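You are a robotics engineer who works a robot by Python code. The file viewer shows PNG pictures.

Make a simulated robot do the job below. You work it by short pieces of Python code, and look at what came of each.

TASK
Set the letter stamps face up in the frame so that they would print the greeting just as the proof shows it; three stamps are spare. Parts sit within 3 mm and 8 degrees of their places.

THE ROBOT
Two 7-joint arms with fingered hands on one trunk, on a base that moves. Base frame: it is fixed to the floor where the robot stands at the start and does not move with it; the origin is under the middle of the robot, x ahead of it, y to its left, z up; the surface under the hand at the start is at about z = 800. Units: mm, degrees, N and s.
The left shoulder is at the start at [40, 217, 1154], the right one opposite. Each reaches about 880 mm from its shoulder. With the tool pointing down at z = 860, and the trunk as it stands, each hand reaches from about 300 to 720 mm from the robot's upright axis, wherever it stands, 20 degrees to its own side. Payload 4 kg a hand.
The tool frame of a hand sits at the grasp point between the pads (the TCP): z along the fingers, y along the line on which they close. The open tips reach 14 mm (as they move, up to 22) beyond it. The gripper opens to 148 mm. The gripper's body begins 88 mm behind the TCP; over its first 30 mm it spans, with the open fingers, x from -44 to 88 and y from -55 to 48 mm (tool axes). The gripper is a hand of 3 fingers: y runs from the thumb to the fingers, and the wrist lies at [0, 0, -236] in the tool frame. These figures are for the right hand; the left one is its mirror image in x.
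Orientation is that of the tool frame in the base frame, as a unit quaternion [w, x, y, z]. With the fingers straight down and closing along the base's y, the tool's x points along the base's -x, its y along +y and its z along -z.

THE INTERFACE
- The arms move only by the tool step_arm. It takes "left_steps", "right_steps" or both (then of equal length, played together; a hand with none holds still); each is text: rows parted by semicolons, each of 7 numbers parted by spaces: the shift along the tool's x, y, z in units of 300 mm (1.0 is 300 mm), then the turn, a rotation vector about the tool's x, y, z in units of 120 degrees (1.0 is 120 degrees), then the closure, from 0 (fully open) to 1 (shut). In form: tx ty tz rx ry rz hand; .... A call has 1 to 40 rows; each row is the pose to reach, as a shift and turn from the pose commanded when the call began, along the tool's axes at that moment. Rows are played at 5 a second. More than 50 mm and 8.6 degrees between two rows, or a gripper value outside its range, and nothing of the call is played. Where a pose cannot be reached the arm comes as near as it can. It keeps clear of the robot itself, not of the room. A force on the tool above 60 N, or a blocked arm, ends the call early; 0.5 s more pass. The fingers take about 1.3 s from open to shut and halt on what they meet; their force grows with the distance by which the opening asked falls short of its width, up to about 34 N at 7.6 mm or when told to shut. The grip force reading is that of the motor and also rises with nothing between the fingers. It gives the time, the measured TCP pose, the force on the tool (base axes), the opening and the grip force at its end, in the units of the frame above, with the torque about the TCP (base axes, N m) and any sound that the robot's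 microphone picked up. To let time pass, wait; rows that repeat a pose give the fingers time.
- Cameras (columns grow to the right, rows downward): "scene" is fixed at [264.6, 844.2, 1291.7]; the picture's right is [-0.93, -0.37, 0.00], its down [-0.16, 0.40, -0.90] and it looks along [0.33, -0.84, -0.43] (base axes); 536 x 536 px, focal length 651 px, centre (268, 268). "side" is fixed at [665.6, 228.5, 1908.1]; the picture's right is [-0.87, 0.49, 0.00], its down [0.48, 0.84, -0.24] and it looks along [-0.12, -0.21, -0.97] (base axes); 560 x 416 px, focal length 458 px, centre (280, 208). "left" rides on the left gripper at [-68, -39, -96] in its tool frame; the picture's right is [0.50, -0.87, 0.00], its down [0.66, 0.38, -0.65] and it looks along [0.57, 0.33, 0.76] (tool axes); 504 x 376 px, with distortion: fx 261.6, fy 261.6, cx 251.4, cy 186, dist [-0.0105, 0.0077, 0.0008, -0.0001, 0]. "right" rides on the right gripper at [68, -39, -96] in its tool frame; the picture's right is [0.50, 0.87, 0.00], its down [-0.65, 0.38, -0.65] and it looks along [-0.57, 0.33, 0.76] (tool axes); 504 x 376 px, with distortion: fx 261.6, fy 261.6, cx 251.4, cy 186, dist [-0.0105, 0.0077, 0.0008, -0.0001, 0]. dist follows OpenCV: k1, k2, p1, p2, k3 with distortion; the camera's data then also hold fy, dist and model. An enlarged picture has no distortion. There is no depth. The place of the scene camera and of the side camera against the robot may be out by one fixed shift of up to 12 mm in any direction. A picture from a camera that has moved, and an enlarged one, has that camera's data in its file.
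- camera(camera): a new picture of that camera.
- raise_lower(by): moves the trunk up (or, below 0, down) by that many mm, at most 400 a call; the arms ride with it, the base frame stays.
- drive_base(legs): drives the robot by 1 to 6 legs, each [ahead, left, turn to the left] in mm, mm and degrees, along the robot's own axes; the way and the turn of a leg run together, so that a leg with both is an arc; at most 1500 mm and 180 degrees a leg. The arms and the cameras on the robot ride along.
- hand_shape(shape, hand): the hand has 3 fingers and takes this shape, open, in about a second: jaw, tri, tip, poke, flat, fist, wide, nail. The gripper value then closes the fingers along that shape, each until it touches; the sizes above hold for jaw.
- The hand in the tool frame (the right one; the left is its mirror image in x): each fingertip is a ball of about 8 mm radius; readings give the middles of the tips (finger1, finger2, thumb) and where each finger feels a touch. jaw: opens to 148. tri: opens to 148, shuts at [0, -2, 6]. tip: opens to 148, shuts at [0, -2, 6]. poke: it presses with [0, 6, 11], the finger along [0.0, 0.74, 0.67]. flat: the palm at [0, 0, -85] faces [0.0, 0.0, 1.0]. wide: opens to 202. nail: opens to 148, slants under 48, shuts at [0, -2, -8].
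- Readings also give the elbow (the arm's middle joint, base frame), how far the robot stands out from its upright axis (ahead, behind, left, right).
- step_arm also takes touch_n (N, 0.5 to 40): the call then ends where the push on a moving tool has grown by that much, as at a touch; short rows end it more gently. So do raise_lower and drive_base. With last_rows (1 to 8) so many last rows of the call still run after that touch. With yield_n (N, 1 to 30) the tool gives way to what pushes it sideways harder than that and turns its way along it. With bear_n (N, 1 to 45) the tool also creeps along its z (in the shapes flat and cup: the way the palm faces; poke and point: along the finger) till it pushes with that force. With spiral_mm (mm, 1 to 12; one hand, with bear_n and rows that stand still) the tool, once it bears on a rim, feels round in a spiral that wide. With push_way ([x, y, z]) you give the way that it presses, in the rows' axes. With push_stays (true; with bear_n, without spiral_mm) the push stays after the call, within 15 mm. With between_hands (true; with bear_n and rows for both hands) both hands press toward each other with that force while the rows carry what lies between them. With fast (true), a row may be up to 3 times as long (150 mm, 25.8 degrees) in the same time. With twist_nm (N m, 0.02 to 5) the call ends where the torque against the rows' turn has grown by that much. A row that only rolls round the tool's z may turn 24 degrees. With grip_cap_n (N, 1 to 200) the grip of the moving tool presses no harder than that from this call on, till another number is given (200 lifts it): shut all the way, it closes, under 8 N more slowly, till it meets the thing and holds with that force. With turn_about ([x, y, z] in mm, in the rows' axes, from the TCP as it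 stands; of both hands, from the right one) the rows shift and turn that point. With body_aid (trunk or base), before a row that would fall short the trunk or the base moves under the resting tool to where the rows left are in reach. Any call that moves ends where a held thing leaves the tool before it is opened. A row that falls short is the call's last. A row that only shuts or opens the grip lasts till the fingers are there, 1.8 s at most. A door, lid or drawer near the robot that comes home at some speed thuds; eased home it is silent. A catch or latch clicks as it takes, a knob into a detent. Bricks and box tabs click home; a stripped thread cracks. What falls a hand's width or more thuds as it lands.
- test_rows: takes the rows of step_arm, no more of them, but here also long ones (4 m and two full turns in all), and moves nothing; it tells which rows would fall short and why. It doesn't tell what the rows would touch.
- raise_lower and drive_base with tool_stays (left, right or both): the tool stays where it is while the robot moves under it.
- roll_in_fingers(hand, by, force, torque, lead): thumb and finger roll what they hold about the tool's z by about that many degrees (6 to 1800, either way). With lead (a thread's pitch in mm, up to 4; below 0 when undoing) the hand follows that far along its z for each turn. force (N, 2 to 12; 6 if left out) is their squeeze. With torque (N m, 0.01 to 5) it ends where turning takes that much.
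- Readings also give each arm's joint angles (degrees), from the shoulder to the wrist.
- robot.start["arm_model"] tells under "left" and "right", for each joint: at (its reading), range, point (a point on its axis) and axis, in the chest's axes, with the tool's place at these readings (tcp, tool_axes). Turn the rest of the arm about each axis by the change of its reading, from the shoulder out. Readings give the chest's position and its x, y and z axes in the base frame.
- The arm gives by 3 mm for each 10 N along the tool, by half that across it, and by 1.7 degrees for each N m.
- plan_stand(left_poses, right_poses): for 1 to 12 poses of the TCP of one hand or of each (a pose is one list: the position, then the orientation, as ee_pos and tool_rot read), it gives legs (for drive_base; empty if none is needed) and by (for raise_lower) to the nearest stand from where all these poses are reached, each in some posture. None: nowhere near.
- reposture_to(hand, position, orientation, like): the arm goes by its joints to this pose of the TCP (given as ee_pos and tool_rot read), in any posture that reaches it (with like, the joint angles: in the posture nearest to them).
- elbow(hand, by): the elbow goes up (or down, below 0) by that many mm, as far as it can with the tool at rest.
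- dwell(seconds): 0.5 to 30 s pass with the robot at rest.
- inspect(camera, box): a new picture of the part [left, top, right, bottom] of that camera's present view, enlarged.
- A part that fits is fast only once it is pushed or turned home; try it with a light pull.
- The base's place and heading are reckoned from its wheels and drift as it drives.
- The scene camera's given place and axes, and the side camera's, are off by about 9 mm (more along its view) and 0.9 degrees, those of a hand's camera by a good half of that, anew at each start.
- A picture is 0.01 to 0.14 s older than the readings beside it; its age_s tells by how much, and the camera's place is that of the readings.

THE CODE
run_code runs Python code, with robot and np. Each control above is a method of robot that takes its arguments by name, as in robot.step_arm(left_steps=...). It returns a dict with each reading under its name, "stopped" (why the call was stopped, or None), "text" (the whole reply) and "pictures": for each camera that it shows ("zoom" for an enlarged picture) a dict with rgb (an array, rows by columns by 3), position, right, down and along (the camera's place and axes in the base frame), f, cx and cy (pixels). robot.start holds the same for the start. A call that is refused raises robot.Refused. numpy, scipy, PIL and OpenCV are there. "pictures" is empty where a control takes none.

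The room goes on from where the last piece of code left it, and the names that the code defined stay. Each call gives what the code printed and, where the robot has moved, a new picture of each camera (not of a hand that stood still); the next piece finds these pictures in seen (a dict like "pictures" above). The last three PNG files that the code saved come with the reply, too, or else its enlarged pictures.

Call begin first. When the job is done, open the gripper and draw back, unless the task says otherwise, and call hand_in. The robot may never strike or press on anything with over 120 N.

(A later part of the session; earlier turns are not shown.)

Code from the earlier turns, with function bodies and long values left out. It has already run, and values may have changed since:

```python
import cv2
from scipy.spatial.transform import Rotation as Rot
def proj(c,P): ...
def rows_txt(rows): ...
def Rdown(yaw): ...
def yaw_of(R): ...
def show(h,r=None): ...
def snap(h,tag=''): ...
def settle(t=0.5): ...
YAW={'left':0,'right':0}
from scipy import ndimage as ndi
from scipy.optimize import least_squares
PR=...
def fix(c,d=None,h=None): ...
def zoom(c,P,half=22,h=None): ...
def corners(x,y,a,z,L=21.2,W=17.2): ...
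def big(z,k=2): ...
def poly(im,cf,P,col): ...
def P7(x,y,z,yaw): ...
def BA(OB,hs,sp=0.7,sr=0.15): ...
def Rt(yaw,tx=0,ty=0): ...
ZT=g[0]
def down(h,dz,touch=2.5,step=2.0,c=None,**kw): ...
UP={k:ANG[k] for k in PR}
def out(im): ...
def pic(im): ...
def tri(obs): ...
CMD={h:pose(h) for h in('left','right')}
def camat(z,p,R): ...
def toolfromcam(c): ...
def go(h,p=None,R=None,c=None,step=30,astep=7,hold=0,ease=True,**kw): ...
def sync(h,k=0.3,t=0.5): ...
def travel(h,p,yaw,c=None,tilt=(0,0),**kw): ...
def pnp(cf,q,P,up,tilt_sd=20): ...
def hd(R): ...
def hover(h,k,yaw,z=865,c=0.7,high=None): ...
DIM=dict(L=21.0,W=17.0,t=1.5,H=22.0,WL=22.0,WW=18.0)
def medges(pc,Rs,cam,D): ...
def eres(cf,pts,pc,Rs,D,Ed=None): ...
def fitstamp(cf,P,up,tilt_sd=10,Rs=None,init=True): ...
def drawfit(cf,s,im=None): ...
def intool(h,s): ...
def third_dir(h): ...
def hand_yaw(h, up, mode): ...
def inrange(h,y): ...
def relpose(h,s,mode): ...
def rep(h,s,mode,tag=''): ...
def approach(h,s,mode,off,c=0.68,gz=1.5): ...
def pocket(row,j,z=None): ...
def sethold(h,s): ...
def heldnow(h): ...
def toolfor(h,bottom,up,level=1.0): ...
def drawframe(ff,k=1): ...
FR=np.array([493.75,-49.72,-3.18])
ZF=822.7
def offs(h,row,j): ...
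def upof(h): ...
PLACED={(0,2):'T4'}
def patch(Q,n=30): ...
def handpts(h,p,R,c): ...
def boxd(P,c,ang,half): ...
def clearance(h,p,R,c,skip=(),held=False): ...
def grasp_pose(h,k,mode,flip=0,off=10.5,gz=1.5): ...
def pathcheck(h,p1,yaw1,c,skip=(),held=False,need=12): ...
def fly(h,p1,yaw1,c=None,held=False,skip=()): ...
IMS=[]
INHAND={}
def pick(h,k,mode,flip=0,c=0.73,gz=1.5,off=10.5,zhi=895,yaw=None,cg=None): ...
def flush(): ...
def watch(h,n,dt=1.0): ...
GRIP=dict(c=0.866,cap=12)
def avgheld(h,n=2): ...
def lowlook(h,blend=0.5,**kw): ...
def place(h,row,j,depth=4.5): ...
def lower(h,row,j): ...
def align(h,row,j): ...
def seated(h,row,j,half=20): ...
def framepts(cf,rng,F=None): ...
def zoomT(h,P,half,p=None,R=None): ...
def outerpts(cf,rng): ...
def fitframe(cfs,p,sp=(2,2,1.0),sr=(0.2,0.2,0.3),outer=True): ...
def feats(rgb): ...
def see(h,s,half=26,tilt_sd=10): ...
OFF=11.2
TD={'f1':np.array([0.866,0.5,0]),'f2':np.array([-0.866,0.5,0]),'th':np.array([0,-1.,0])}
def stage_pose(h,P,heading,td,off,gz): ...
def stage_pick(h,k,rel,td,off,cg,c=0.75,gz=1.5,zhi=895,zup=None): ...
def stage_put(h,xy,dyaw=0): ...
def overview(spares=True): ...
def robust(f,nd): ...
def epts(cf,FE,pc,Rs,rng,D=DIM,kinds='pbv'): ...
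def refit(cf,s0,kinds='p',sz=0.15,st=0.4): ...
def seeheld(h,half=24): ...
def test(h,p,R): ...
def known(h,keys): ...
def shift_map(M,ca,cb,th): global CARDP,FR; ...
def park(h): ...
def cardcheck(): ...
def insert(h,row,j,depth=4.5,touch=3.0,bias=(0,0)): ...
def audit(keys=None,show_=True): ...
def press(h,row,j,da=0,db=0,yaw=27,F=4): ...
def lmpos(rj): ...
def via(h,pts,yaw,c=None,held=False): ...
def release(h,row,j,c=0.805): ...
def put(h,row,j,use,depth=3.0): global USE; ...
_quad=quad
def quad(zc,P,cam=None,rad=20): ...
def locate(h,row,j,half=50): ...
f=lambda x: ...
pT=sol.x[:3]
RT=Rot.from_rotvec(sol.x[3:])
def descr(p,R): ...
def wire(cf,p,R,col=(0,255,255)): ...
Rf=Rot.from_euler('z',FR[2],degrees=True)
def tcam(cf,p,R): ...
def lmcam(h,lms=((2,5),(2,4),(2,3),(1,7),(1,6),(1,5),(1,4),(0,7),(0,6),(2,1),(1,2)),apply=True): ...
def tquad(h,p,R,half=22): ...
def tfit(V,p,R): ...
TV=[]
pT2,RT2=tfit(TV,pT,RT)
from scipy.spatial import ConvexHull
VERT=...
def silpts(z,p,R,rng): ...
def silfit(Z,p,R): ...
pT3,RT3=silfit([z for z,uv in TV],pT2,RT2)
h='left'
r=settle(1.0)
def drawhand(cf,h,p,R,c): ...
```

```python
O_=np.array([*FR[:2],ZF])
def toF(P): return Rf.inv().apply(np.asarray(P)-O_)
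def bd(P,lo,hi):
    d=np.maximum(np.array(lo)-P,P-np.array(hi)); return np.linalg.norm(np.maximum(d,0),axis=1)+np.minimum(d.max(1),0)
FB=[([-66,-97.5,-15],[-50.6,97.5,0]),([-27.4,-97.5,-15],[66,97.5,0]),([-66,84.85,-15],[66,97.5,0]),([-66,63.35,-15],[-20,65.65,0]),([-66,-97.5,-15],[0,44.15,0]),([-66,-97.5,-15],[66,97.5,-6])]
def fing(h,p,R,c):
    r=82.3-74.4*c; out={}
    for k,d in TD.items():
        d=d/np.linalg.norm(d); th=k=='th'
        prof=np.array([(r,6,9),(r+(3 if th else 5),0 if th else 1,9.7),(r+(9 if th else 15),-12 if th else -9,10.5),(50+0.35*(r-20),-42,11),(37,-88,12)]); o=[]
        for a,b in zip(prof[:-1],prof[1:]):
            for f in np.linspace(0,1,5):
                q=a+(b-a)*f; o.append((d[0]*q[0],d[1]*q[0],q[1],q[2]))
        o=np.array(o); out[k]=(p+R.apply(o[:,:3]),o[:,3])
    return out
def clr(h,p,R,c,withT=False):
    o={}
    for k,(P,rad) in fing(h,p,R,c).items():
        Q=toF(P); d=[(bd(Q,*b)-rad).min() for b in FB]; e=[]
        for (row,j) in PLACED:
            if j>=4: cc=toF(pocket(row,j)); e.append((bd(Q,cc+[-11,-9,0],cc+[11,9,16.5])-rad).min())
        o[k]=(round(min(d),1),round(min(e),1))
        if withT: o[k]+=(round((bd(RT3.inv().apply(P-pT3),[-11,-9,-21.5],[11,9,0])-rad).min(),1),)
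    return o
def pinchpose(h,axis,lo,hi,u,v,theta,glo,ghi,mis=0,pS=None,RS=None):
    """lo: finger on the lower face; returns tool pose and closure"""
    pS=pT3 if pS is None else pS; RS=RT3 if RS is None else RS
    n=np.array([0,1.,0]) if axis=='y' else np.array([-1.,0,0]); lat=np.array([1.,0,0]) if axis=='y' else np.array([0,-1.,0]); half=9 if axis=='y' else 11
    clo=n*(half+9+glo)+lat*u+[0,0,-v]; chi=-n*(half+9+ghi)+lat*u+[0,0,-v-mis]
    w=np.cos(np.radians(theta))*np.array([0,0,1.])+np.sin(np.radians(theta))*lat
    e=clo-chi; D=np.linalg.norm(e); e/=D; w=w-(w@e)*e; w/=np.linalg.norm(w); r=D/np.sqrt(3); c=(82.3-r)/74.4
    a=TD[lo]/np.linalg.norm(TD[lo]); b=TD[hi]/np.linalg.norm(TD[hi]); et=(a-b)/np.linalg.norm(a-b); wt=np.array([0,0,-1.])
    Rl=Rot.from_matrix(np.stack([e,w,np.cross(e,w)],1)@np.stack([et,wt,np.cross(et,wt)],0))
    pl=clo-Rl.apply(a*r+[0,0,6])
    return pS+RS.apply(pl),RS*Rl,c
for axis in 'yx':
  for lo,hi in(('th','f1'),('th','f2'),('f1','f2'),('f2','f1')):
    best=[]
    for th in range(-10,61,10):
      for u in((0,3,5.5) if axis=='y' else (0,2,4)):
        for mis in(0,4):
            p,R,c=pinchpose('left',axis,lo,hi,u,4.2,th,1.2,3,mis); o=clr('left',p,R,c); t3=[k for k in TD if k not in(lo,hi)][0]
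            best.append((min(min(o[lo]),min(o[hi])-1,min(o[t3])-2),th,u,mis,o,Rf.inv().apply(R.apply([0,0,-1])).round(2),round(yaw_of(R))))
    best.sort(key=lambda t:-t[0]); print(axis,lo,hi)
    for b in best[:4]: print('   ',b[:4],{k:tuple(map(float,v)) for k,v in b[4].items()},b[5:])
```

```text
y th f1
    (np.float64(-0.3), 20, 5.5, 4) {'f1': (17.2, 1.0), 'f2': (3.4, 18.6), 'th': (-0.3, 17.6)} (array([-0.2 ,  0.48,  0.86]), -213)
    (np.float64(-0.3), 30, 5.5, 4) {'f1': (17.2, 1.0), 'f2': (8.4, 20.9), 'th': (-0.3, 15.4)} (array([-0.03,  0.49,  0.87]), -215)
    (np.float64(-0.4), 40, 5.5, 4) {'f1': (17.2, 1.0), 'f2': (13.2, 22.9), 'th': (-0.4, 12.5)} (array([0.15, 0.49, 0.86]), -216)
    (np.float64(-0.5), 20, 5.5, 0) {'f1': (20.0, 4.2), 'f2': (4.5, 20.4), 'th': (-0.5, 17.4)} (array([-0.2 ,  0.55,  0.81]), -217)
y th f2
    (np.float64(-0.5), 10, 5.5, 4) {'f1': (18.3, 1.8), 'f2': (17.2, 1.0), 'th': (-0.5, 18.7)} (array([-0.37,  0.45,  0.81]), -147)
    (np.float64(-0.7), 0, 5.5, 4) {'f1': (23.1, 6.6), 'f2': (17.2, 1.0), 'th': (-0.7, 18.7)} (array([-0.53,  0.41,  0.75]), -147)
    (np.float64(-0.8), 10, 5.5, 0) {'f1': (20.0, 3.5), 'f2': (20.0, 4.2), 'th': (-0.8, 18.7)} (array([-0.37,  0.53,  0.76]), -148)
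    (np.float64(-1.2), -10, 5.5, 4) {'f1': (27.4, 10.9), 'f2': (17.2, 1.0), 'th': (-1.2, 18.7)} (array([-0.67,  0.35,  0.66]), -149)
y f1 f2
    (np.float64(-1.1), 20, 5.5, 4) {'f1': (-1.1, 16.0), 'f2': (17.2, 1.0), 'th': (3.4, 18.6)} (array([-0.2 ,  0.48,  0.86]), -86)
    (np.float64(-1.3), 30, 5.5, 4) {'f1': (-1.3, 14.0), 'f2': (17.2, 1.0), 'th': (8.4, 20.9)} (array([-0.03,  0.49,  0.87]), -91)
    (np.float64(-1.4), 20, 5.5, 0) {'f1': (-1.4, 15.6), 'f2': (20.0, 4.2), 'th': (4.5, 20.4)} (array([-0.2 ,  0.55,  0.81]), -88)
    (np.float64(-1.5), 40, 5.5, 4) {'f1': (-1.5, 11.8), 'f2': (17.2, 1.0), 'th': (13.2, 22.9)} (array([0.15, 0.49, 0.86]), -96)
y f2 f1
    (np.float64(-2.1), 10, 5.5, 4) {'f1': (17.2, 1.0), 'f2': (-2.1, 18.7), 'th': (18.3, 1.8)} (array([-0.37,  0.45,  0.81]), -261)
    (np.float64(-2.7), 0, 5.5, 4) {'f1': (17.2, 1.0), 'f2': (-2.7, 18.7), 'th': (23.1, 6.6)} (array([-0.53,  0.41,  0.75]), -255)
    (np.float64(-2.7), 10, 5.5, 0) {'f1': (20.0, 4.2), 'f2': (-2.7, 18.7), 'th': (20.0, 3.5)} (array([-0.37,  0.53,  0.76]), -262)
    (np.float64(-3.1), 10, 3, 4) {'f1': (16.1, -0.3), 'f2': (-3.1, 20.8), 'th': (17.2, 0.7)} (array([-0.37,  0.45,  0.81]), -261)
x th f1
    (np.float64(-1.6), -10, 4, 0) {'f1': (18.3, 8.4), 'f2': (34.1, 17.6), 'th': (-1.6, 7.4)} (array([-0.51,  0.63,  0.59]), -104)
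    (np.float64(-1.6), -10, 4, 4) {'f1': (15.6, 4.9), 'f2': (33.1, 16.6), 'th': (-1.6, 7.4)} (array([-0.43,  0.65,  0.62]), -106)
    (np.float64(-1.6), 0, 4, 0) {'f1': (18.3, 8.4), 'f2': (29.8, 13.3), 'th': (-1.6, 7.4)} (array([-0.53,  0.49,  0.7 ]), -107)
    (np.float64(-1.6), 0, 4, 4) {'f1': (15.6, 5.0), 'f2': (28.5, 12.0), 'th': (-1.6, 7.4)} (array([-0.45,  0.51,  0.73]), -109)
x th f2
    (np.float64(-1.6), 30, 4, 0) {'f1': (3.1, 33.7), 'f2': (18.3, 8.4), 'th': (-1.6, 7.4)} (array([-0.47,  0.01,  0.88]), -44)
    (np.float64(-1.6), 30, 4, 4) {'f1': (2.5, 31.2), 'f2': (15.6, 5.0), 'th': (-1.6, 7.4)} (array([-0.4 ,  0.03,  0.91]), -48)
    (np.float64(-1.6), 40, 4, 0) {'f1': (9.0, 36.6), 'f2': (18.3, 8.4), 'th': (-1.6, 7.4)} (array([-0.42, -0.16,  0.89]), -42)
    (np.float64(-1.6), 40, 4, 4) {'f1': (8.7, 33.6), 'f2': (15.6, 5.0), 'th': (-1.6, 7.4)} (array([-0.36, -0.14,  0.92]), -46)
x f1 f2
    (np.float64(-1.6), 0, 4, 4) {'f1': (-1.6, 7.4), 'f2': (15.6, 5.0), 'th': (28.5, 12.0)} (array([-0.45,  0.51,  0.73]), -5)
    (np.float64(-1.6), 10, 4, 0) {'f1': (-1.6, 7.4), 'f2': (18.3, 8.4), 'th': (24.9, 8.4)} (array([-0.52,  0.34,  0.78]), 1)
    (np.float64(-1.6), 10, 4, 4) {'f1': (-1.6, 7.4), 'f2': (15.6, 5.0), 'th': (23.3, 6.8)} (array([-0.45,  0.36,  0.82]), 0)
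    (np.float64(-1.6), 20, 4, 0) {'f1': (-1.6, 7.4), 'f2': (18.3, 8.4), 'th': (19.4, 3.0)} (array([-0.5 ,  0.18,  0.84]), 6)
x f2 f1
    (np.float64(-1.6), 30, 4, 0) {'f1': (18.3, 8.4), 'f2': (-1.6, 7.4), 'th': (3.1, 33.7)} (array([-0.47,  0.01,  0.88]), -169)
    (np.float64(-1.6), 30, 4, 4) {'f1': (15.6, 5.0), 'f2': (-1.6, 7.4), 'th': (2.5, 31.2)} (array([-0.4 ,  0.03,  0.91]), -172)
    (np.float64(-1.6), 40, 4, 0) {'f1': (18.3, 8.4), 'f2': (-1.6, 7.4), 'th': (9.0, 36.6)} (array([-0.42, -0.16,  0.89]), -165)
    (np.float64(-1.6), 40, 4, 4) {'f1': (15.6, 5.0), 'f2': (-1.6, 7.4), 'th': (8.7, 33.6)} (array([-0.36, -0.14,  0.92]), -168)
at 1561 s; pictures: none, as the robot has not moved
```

```python
def testseq(h,poses,c=0.8):
    p0,R0=CMD[h]; rows=[]
    for p,R in poses: rows.append(list(R0.inv().apply(np.array(p,float)-p0)/300)+list(np.degrees((R0.inv()*R).as_rotvec())/120)+[c])
    return robot.test_rows(**{h+'_steps':rows_txt(rows)})['text'][:700]
for th in(25,35):
    p,R,c=pinchpose('left','y','th','f1',5,4.2,th,1.2,3,2); print(th,p,c,yaw_of(R),clr('left',p,R,c,True))
    for h in('left','right'):
        print(h,YAW[h],testseq(h,[([470,30,920],Rdown(100)),([460,30,920],Rdown(145)),(p+[0,20,50],R),(p,R)]))
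    print('cam L',p+R.apply([-68,-39,-96]),'cam R',p+R.apply([68,-39,-96]),'wrist',p+R.apply([0,0,-236]))
```

```text
25 [447.32  16.57 843.37] 0.7938415730762245 -216.21853294515273 {'f1': (np.float64(18.4), np.float64(2.3), np.float64(3.0)), 'f2': (np.float64(6.4), np.float64(21.1), np.float64(9.3)), 'th': (np.float64(-0.5), np.float64(16.9), np.float64(1.2))}
left 15 left hand would fall short: row 3, 4 (row 3: joint 4 at its end (1 is at the shoulder); short by 7.0 mm and 7.0 degrees; another posture of the arm reaches the last pose; with body_aid the robot looks for a place from which the rows are in reach)
left fingertips at the last pose, as now bent (base frame): [[429.0, 13.0, 836.0], [457.0, -1.0, 848.0], [460.0, 28.0, 830.0]]
right 60 every row is in reach
right fingertips at the last pose, as now bent (base frame): [[462.0, -9.0, 853.0], [418.0, 13.0, 835.0], [464.0, 36.0, 826.0]]
cam L [402.89 124.59 884.83] cam R [516.64  67.4  932.65] wrist [ 426.08  141.04 1042.75]
35 [448.36  17.6  845.12] 0.7938415730762245 -217.99895584380965 {'f1': (np.float64(18.4), np.float64(2.3), np.float64(3.0)), 'f2': (np.float64(11.1), np.float64(23.3), np.float64(10.4)), 'th': (np.float64(-0.5), np.float64(14.3), np.float64(1.2))}
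left 15 every row is in reach
left fingertips at the last pose, as now bent (base frame): [[429.0, 16.0, 841.0], [457.0, -1.0, 849.0], [460.0, 28.0, 831.0]]
right 60 right hand would fall short: row 3, 4 (row 3: the arm would meet the other arm; short by 21.0 mm and 25.0 degrees; the last pose is in reach with the trunk moved by -200.0 mm; with body_aid the robot looks for a place from which the rows are in reach)
right fingertips at the last pose, as now bent (base frame): [[462.0, -9.0, 853.0], [418.0, 17.0, 841.0], [464.0, 35.0, 826.0]]
cam L [420.63 128.54 892.91] cam R [534.44  60.55 923.26] wrist [ 468.23  140.38 1045.68]
at 1561 s; pictures: scene, side
```

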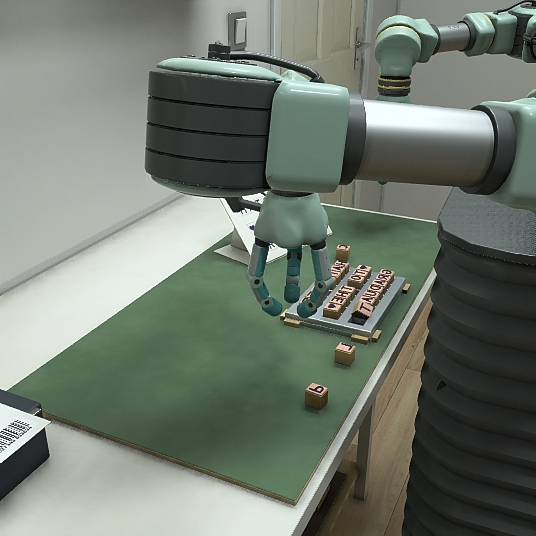

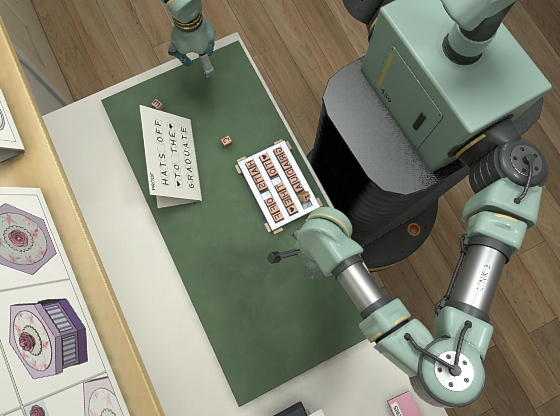

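```python
fly('left',[540,400,940],90,c=0.7); show('left')
h='right'
pG,RG,cG=pinchpose(h,'y','th','f1',5,4.2,28,1.3,3,2); wG=RG.apply([0,0,-1])
print(clr(h,pG,RG,cG,True),wG)
t=testseq(h,[([480,-100,940],Rdown(100)),([465,30,925],Rdown(145)),(pG+wG*45+[0,0,20],RG),(pG+wG*40,RG),(pG,RG)]); print(t)
assert 'every row' in t
fly(h,[465,30,925],145,c=0.74); show(h)
r=go(h,pG+wG*45+[0,0,20],RG,astep=5); print(r['stopped']); sync(h); show(h); print(r['right_elbow'] if 'right_elbow' in r else [k for k in r])
r=go(h,pG+wG*40,RG,step=10,touch_n=3); sync(h); settle(); lmcam(h)
z=zoomT(h,pT3+RT3.apply([0,0,-5]),40); IMS.append(wire(z,pT3,RT3)); flush()
```

```text
left p [541.4 399.9 940. ] yaw 90.0 z [ 0. -0. -1.] F [0.3, -1.0, 0.7] w 43.4 gf 0.1 J [105.8, 73.6, -102.4, 114.9, -120.6, 110.1, 5.1]
{'f1': (np.float64(18.4), np.float64(2.3), np.float64(3.0)), 'f2': (np.float64(7.8), np.float64(21.9), np.float64(9.6)), 'th': (np.float64(-0.6), np.float64(16.2), np.float64(1.3))} [-0.04  0.53  0.85]
every row is in reach
right fingertips at the last pose, as now bent (base frame): [[462.0, -9.0, 853.0], [418.0, 15.0, 837.0], [464.0, 36.0, 826.0]]
right p [466.5  29.7 925.5] yaw 144.7 z [ 0.  0. -1.] F [-0.9, -0.4, -0.4] w 38.1 gf 0.1 J [103.8, 7.3, -99.7, 122.1, -109.5, 90.8, 31.2]
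None
right p [446.   40.5 901.7] yaw 143.3 z [ 0.04 -0.53 -0.85] F [-0.5, -0.3, -0.5] w 38.1 gf 0.1 J [109.0, -19.1, -112.7, 102.0, -101.0, 108.4, 18.2]
[499.2, -71.4, 1241.0]
 lm 3 [-0.97  0.08  0.06  0.05  0.02  0.  ] rms 0.15
at 1575 s; pictures: scene, right, left, side, v0062.png
```

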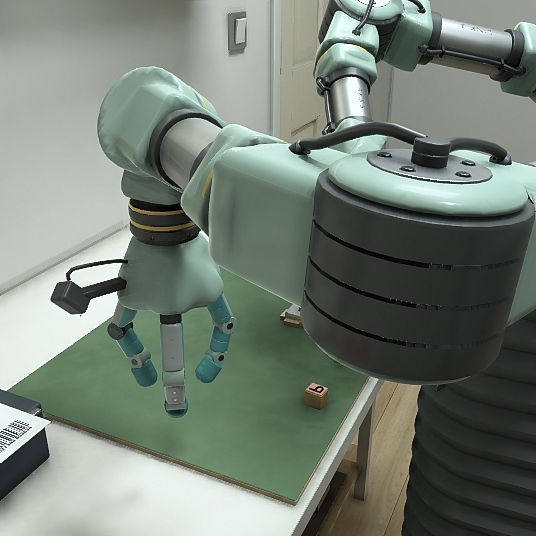

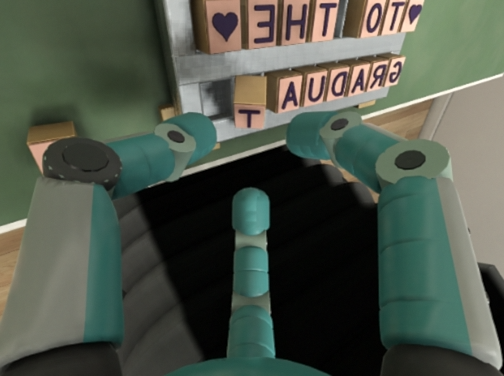

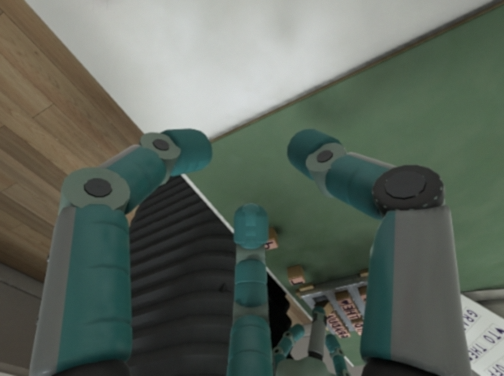

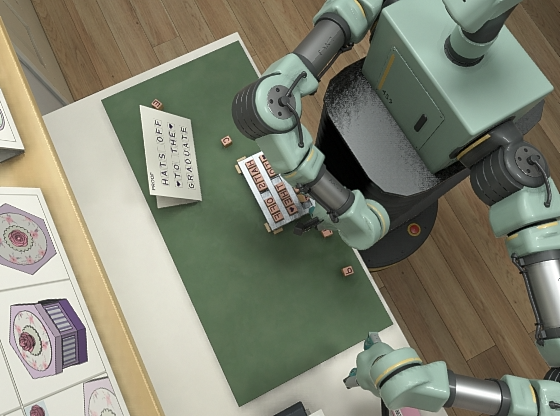

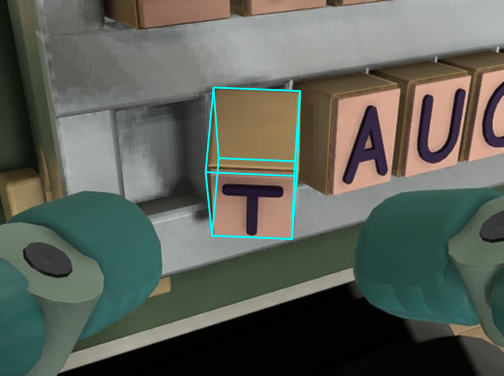

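```python
def tipsS(h,r,pS=None,RS=None):
    pS=pT3 if pS is None else pS; RS=RT3 if RS is None else RS
    p,R=CMD[h]; W=p+R.apply(np.array(r[h+'_fingertips'])); print(' tips in stamp',RS.inv().apply(W-pS).round(1).tolist(),' in frame',toF(W).round(1).tolist())
go(h,c=cG,hold=2); r=settle(); print(r['right_fingertips'],cG)
r=go(h,pG+wG*14,RG,step=5,touch_n=2); print(r['stopped']); r=settle(); lmcam(h); tipsS(h,r)
z=zoomT(h,pT3+RT3.apply([0,0,-5]),34); IMS.append(wire(z,pT3,RT3)); IMS.append(z['rgb']); flush(); print(CMD[h][0]-(pG+wG*14),np.degrees((CMD[h][1]*RG.inv()).as_rotvec()))
```

```text
[[20.0, 11.7, 7.0], [-19.9, 11.8, 6.2], [-0.4, -23.5, 7.0]] 0.7930665208791381
None
 lm 5 [-0.33 -0.2  -0.92 -0.06 -0.07  0.16] rms 0.30
 tips in stamp [[10.3, -21.2, 4.8], [-20.0, -2.3, 22.6], [10.1, 19.4, 6.8]]  in frame [[-40.6, 51.1, 37.5], [-75.1, 67.3, 25.6], [-40.5, 85.7, 16.1]]
[-0.33 -0.2  -0.92] [-0.06 -0.07  0.16]
at 1579 s; pictures: scene, right, side, v0063.png
```

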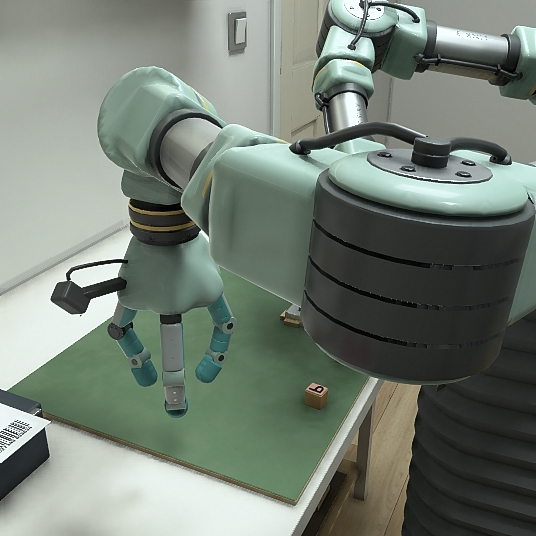

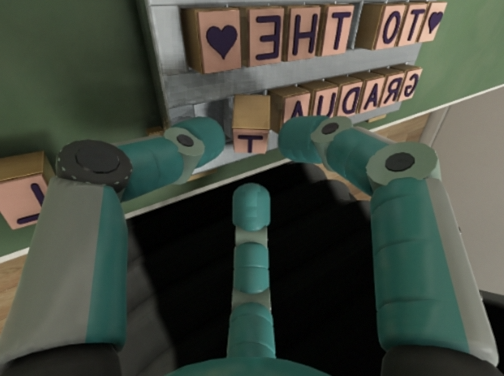

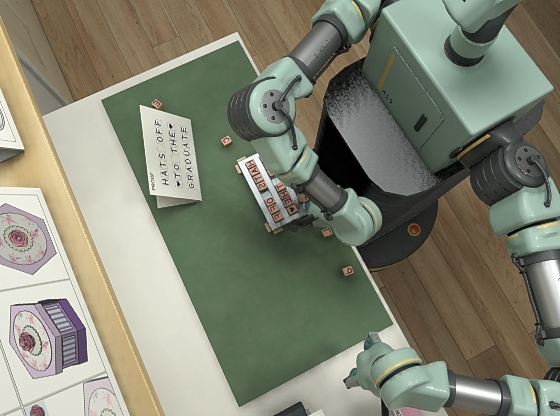

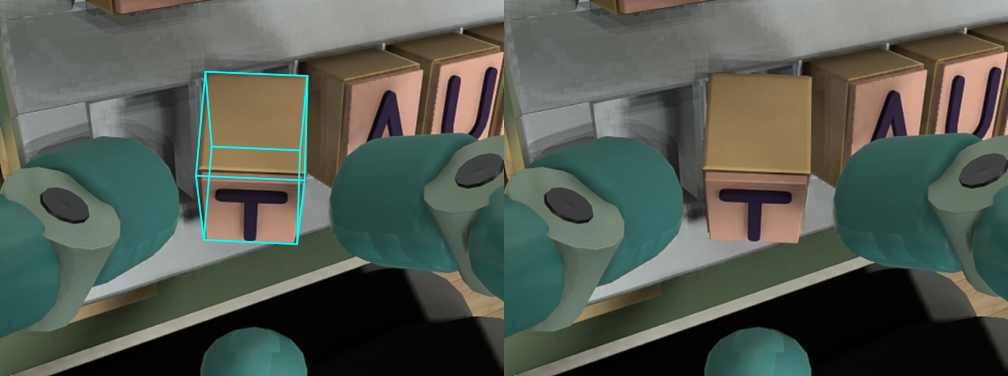

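```python
r=go(h,pG+wG*1.0,RG,step=2,touch_n=2); print(r['stopped']); r=settle(); tipsS(h,r); print(r['right_mean force'],r.get('right_touch')); x=lmcam(h,apply=False)
z=zoomT(h,pT3+RT3.apply([0,0,-5]),30); IMS.append(wire(z,pT3,RT3)); IMS.append(z['rgb']); flush(); print(CMD[h][0]-(pG+wG*1))
```

```text
None
 tips in stamp [[4.8, -21.0, -6.1], [-25.3, -2.0, 11.8], [5.8, 19.2, -2.9]]  in frame [[-39.5, 44.4, 27.3], [-74.0, 60.7, 15.6], [-39.1, 79.5, 7.5]]
[-0.12, -0.9, 1.09] [None, None, [-5.8, -30.9, 8.0]]
 lm 5 [-0.18  0.36  0.52 -0.08 -0.07  0.16] rms 0.26
[0. 0. 0.]
at 1582 s; pictures: scene, right, side, v0064.png
```

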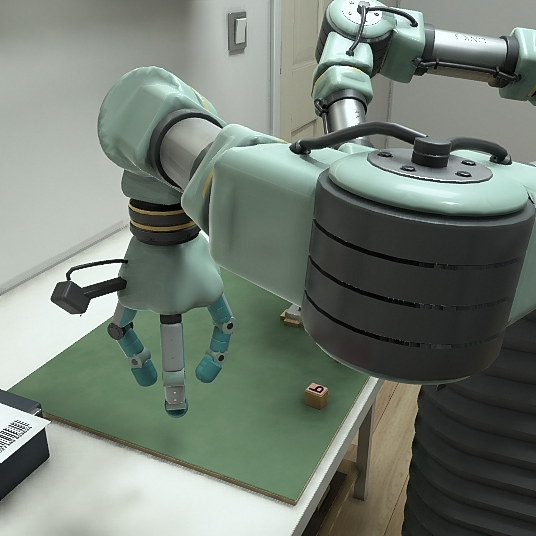

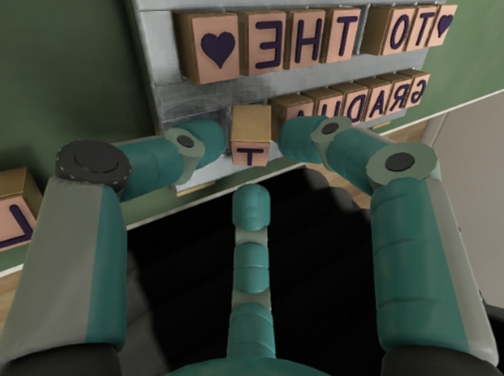

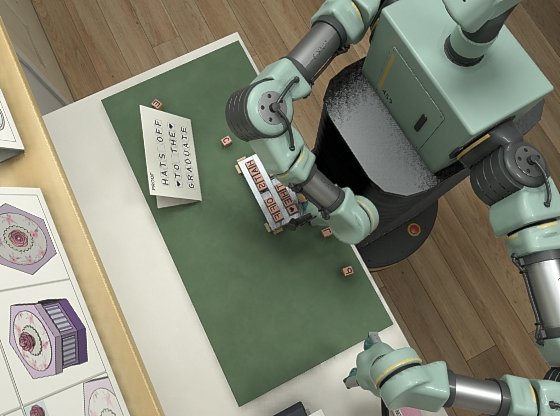

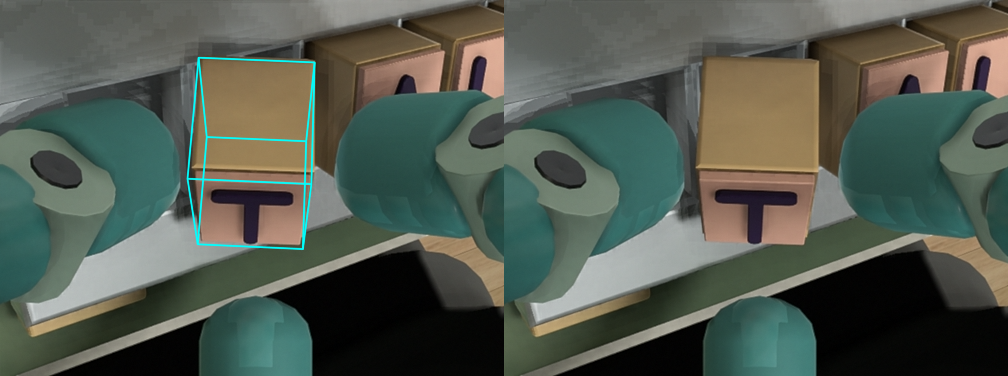

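```python
p=CMD[h][0]
go(h,c=0.818,hold=1); r=go(h,p+RT3.apply([-0.3,0,-2.2]),step=1,touch_n=2); print(r['stopped']); r=settle(); tipsS(h,r); print(r['right_mean force'],r.get('right_touch'))
z=zoomT(h,pT3+RT3.apply([0,0,-5]),30); IMS.append(z['rgb'])
go(h,c=0.897,grip_cap_n=12); r=settle(1.5); tipsS(h,r); print(r['right_mean force'],r.get('right_touch'),r['right_gripper_width'],r['right_grip_force'])
z=zoomT(h,pT3+RT3.apply([0,0,-5]),30); IMS.append(z['rgb']); IMS.append(wire(z,pT3,RT3)); flush()
```

```text
!! right stopped in row 5 (right hand): the held thing left the tool; the commanded pose is now the measured one [449.5  17.8 844.5] [0.9, 0.2, -0.5]
stopped in row 5 (right hand): the held thing left the tool; the commanded pose is now the measured one
 tips in stamp [[3.8, -19.7, -5.4], [-23.4, -0.4, 10.3], [4.1, 17.9, -3.2]]  in frame [[-40.7, 45.5, 26.7], [-71.5, 61.8, 14.5], [-40.4, 77.8, 7.2]]
[-0.13, 0.13, -0.2] None
 tips in stamp [[1.7, -15.5, -3.3], [-10.1, -1.1, 7.5], [3.0, 13.8, -2.0]]  in frame [[-43.5, 49.5, 24.7], [-58.8, 63.5, 18.9], [-42.1, 74.7, 9.8]]
[0.23, -0.11, 0.03] [[9.8, 3.1, 4.9], [-4.6, 1.1, 10.0], [3.4, -13.1, 4.7]] 18.5 11.9
at 1588 s; pictures: scene, right, side, v0065.png
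```

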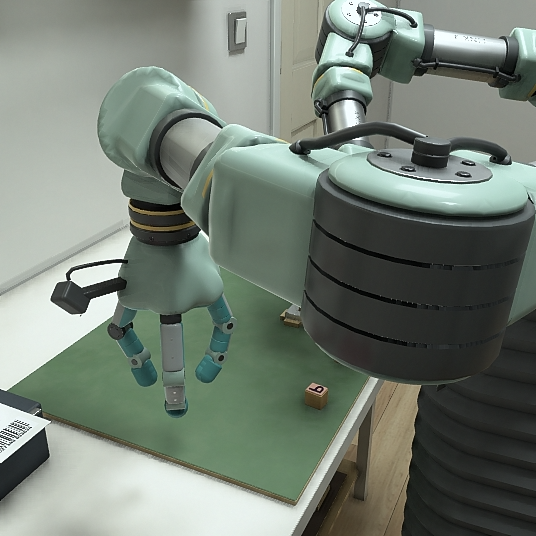

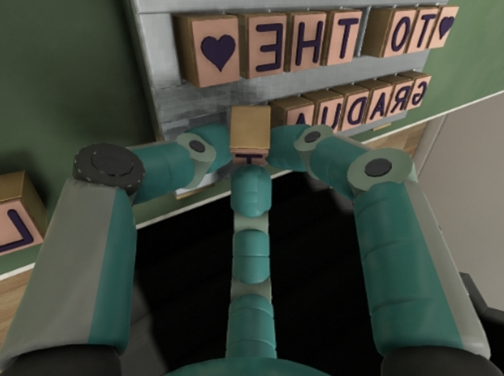

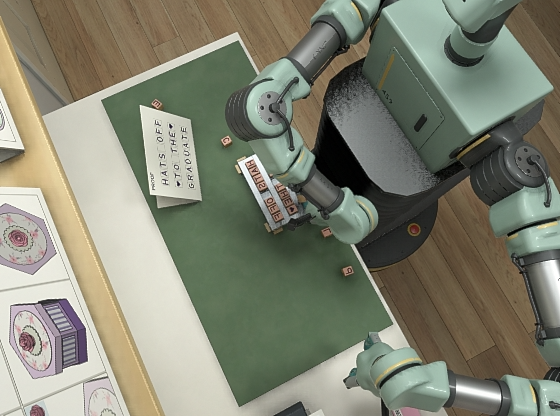

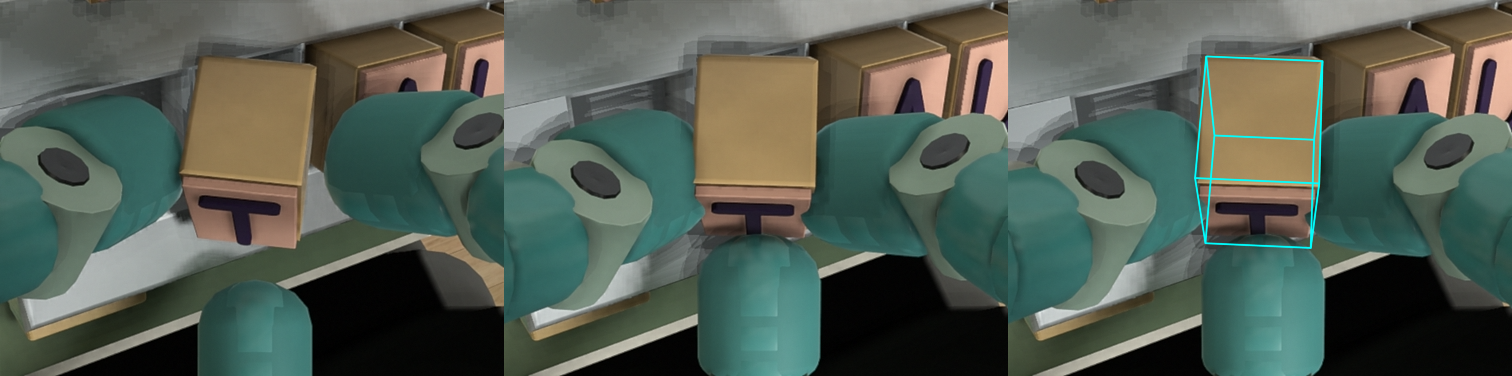

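```python
sethold(h,dict(p=pT3,R=RT3))
p=CMD[h][0]; r=go(h,p+Rf.apply([0,1.5,5]),step=1.5,touch_n=4); print(r['stopped']); r=settle(1.0); print(r['right_mean force'],r.get('right_touch'),r['right_gripper_width'],r['right_grip_force'])
s=heldnow(h); z=zoomT(h,s['p']+s['R'].apply([0,0,-5]),30); IMS.append(wire(z,s['p'],s['R']))
if r['right_grip_force']>5:
    r=go(h,p+Rf.apply([0,5,26]),step=3,touch_n=4); print(r['stopped']); r=settle(1.0); print(r['right_mean force'],r.get('right_touch'),r['right_gripper_width'],r['right_grip_force'])
    s=heldnow(h); z=zoomT(h,s['p']+s['R'].apply([0,0,-5]),30); IMS.append(wire(z,s['p'],s['R'])); IMS.append(z['rgb'])
flush()
```

```text
None
[0.24, 0.03, -0.01] [[10.3, 3.2, 5.3], [-4.5, 0.2, 10.2], [3.2, -12.3, 5.2]] 18.8 12.9
None
[-0.07, 0.02, -0.38] [[10.0, 3.4, 5.2], [-5.0, 0.2, 10.3], [1.8, -13.2, 5.4]] 19.3 8.5
at 1594 s; pictures: scene, right, side, v0066.png
```

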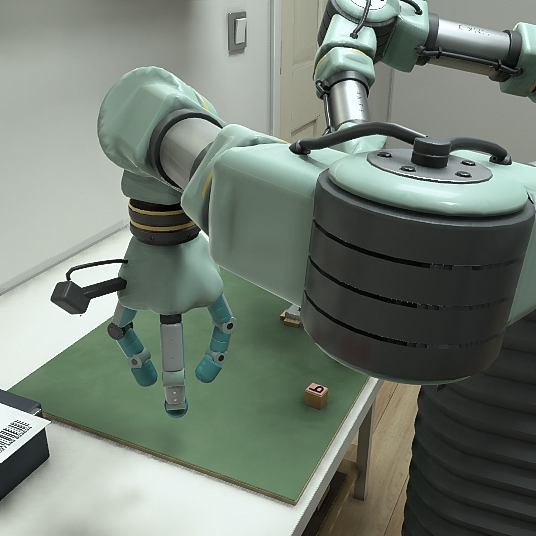

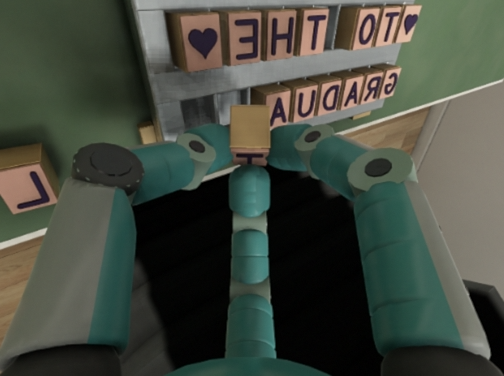

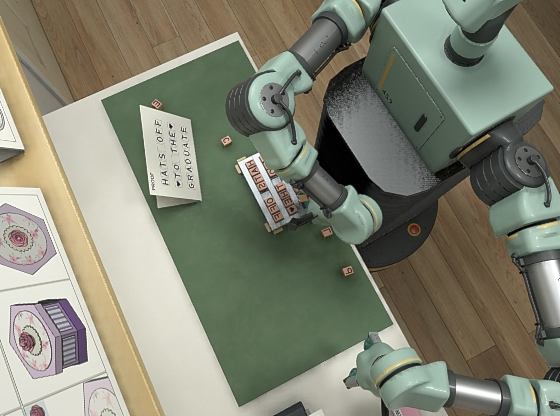

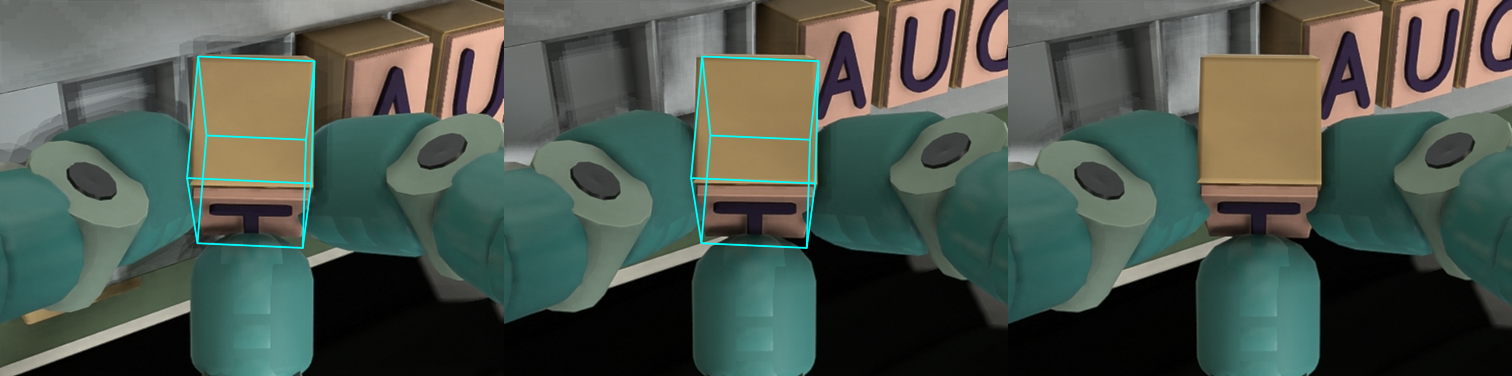

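```python
s=heldnow(h)
X=np.array([[11,9,-21.4],[11,-9,-21.4],[11,9,-1.5],[11,-9,-1.5],[10.5,8.5,0],[10.5,-8.5,0],[-10.5,8.5,0],[-10.5,-8.5,0]],float)
U=np.array([[1201,56],[1319,59],[1198,183],[1321,184],[1203,196],[1317,197],[1209,236],[1309,237]],float)-[1008,0]
def f(x): return np.r_[(proj(z,s['p']+x[:3]+(Rot.from_rotvec(np.radians(x[3:]))*s['R']).apply(X))-U).ravel(),x[:3]/2]
sol=least_squares(f,np.zeros(6)); print(sol.x.round(1),sol.fun.round(1))
s=dict(p=s['p']+sol.x[:3],R=Rot.from_rotvec(np.radians(sol.x[3:]))*s['R']); sethold(h,s); tipsS(h,r,s['p'],s['R']); INHAND[h]='T2'
IMS.append(wire(z,s['p'],s['R'])); flush()
pP,RP=toolfor(h,[580,120,808.3],-40); print(pP,yaw_of(RP),RP.apply([0,0,-1]),clearance(h,pP,RP,0.78)); P_,rad=handpts(h,pP,RP,0.78); print('lowest',(P_[:,2]-rad).min())
p=CMD[h][0]; print(testseq(h,[(p+[0,0,25],CMD[h][1]),(pP+[0,0,60],RP),(pP,RP)],0.897))
```

```text
[-0.5 -0.3 -0.1  2.  -7.7  5.9] [-0.5  1.8  1.3  0.  -0.3  0.7  0.7  0.7 -1.9 -1.2  1.1 -1.3  0.1 -0.3 -0.6 -0.6 -0.2 -0.2 -0.1]
 tips in stamp [[1.9, -15.3, -2.9], [-7.7, 0.1, 8.8], [2.9, 14.0, -3.2]]  in frame [[-43.5, 54.5, 50.7], [-58.2, 69.1, 44.7], [-42.1, 79.7, 35.8]]
[578.97 119.65 835.77] -243.8978520490505 [ 0.47 -0.39  0.79] [('frame', 21.4), ('in:F2', 34.0), ('in:F1', 49.2)]
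lowest 813.5246474979888
every row is in reach
right fingertips at the last pose, as now bent (base frame): [[574.0, 108.0, 828.0], [575.0, 125.0, 839.0], [592.0, 129.0, 827.0]]
at 1594 s; pictures: scene, side, v0067.png
```

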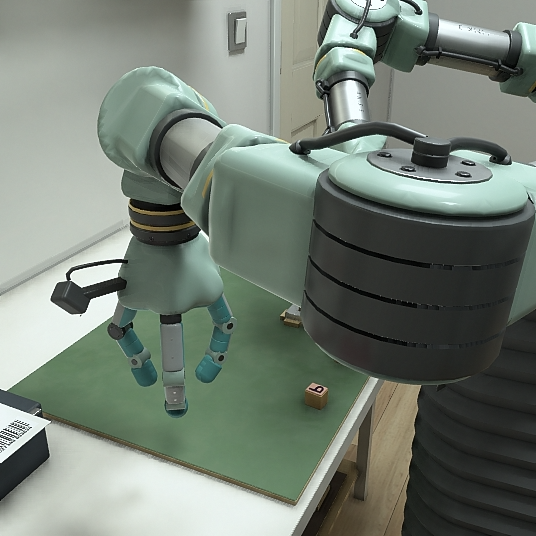

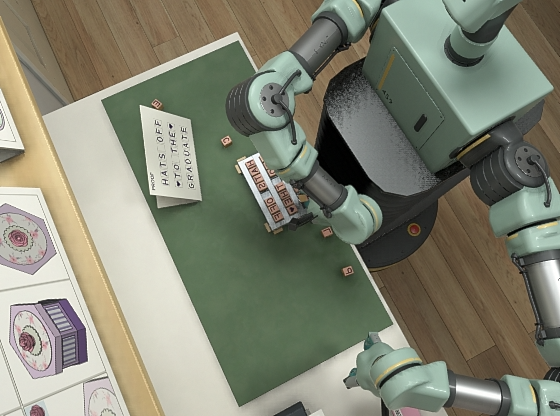

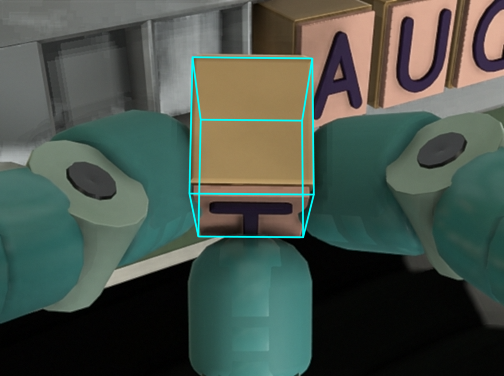

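```python
pP,RP=toolfor(h,[585,125,808.3],-40)
p=CMD[h][0]; r=go(h,p+[0,0,22],step=8); assert not r['stopped']
r=go(h,pP+[0,0,55],RP,step=15,astep=4); print(r['stopped'],r['right_grip_force']); assert not r['stopped']; sync(h); YAW[h]=116
r=go(h,pP+[0,0,8],RP,step=8,touch_n=3); print(r['stopped']); sync(h)
s=heldnow(h); z=zoomT(h,s['p']+s['R'].apply([0,0,-8]),30); IMS.append(wire(z,s['p'],s['R']))
r=go(h,pP+[0,0,-2],RP,step=1,touch_n=1.5); print(r['stopped'],CMD[h][0]-pP); r=settle(); print(r['right_mean force'],r.get('right_touch'),r['right_grip_force'])
s=heldnow(h); z=zoomT(h,s['p']+s['R'].apply([0,0,-8]),30); IMS.append(wire(z,s['p'],s['R'])); IMS.append(z['rgb']); flush()
```

```text
None 10.9
None
stopped in row 11 (right hand): the force on the tool changed by as much as was asked; the commanded pose now lies on the row's line, as far along as the tool got [0.09 0.16 1.43]
[0.01, 0.01, 0.47] [[11.1, 3.1, 4.7], [-6.7, -2.8, 8.9], [3.5, -11.9, 5.1]] 11.3
at 1608 s; pictures: scene, right, side, v0068.png
```

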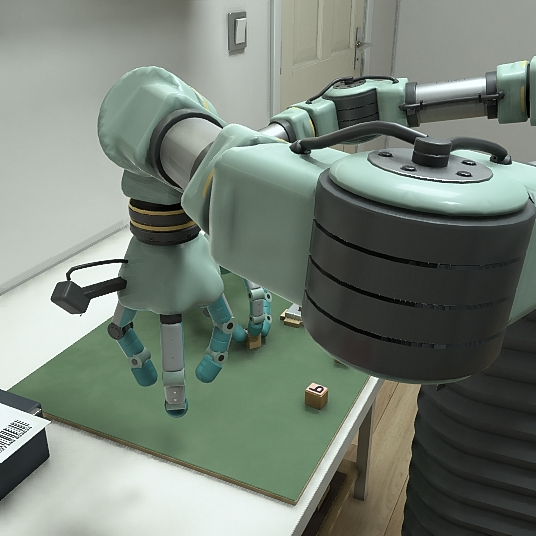

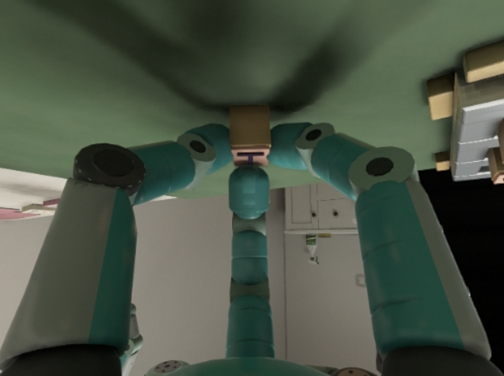

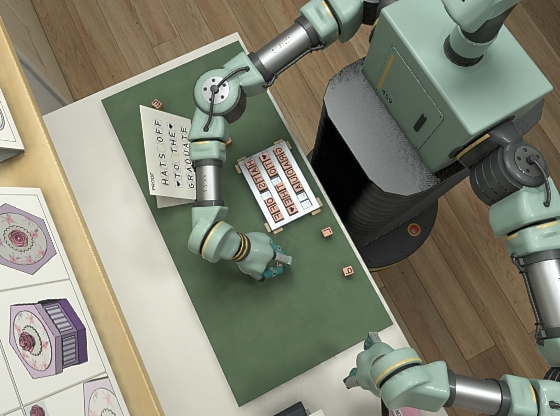

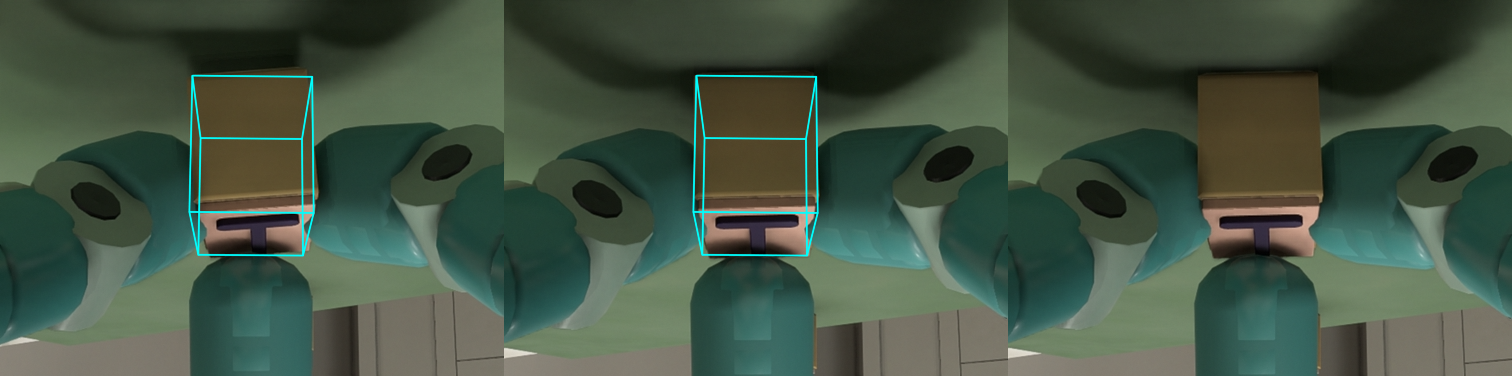

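```python
s=heldnow(h)
go(h,c=0.85,hold=1); go(h,c=0.75,hold=2); r=settle(); print(r['right_mean force'],r.get('right_touch')); INHAND.pop(h)
z=zoomT(h,s['p']+s['R'].apply([0,0,-8]),30); IMS.append(z['rgb'])
r=go(h,CMD[h][0]+[0,0,45],step=7); r=go(h,[590,120,895],Rdown(116),step=15,astep=5); YAW[h]=116; sync(h)
s=dict(p=np.array([585,125,ZT]),R=Rot.from_euler('z',-40,degrees=True)); s,im=see(h,s,tilt_sd=0.5); IMS.append(im); flush()
print(s['p'],hd(s['R']),s['med'],s['n']); PR['T2']=tuple(s['p'][:2]); UP['T2']=hd(s['R'])
```

```text
[-0.42, -0.33, 0.13] None
[585.45 124.75 830.88] -38.96061180097738 0.28736206805091646 {'p': 69, 'b': 24, 'v': 48}
at 1615 s; pictures: scene, right, side, v0069.png
```

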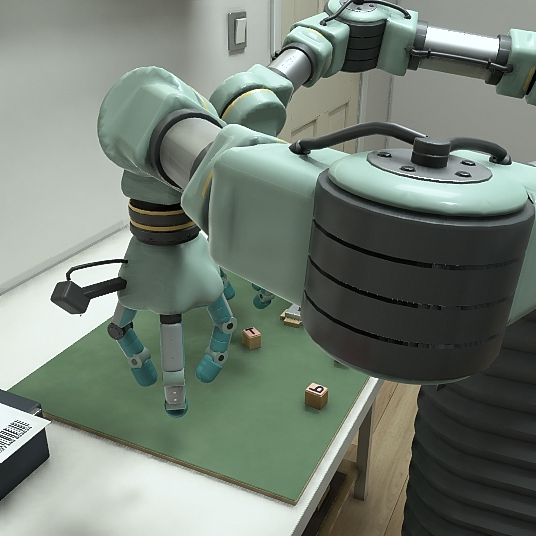

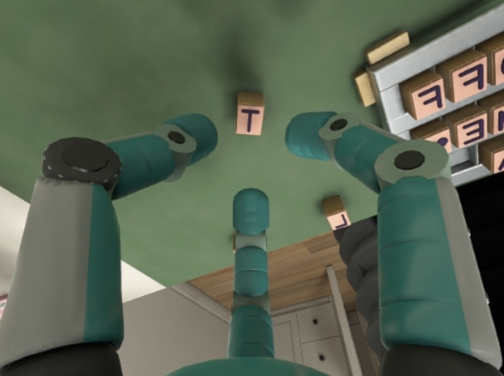

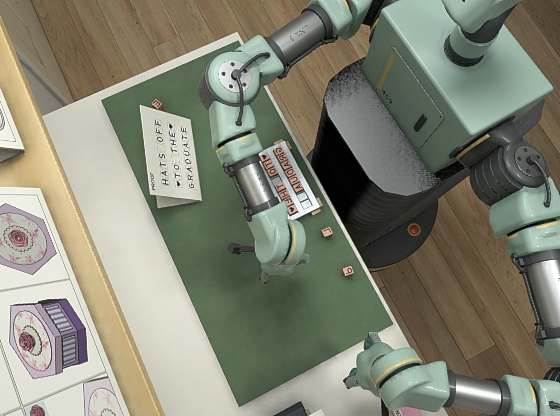

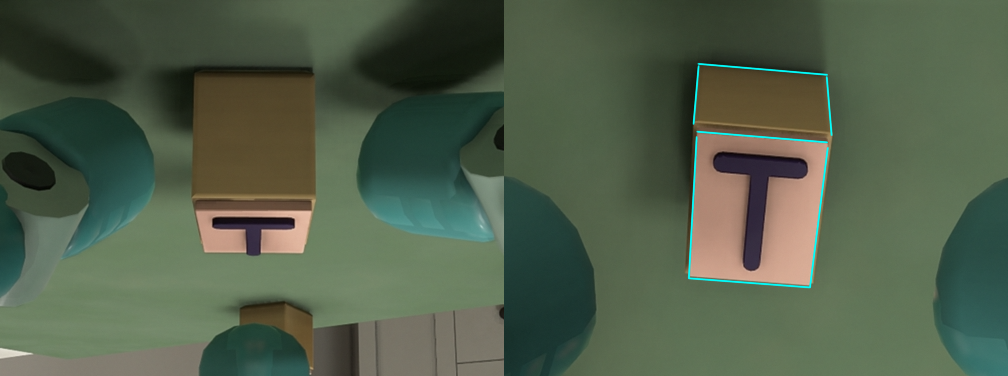

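```python
print(GRIP,OFF)
pg,R,y=grasp_pose(h,'T2',1,0,OFF,2.2); print(y,testseq(h,[(pg+[0,0,60],Rdown(55)),(pg+[0,0,60],R),(pg,R)]))
pick(h,'T2',1,off=OFF,gz=2.2); flush(); show(h)
```

```text
{'c': 0.866, 'cap': 12} 11.2
21.039388199022625 every row is in reach
right fingertips at the last pose, as now bent (base frame): [[567.0, 138.0, 825.0], [610.0, 154.0, 825.0], [603.0, 109.0, 825.0]]
pick T2 right yaw 21 [('frame', 59.8), ('in:F2', 74.6), ('L', 74.7)]
 seen at [ 0.7 -0.2  1.1] 0.1
 open along/across/depth/yaw/tiltA/tiltX [10.77  0.23  2.09 -0.03  0.01  0.  ] med 0.37 {'p': 80, 'b': 24, 'v': 48}
 width 23.8 force 11.5 [[12.0, 4.9, 4.4], [-0.1, 0.5, -0.3], [2.0, -14.0, 6.0]]
 closed along/across/depth/yaw/tiltA/tiltX [ 9.6   0.45  1.1  -2.79  2.95  0.07] med 0.41 {'p': 53, 'b': 24, 'v': 37}
 lifted along/across/depth/yaw/tiltA/tiltX [10.03  0.68  1.01 -1.33  2.06  0.06] med 0.12 {'p': 63, 'b': 24, 'v': 38}
 high along/across/depth/yaw/tiltA/tiltX [10.09  0.7   1.23 -0.1   1.37 -0.07] med 0.19 {'p': 69, 'b': 24, 'v': 37}
right p [591.8 132.8 893.9] yaw 20.9 z [ 0.  0. -1.] F [0.2, -1.2, 0.3] w 23.8 gf 12.6 J [97.3, -7.2, -101.8, 80.3, -109.1, 93.9, 126.8]
at 1634 s; pictures: scene, right, side, v0070.png
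```

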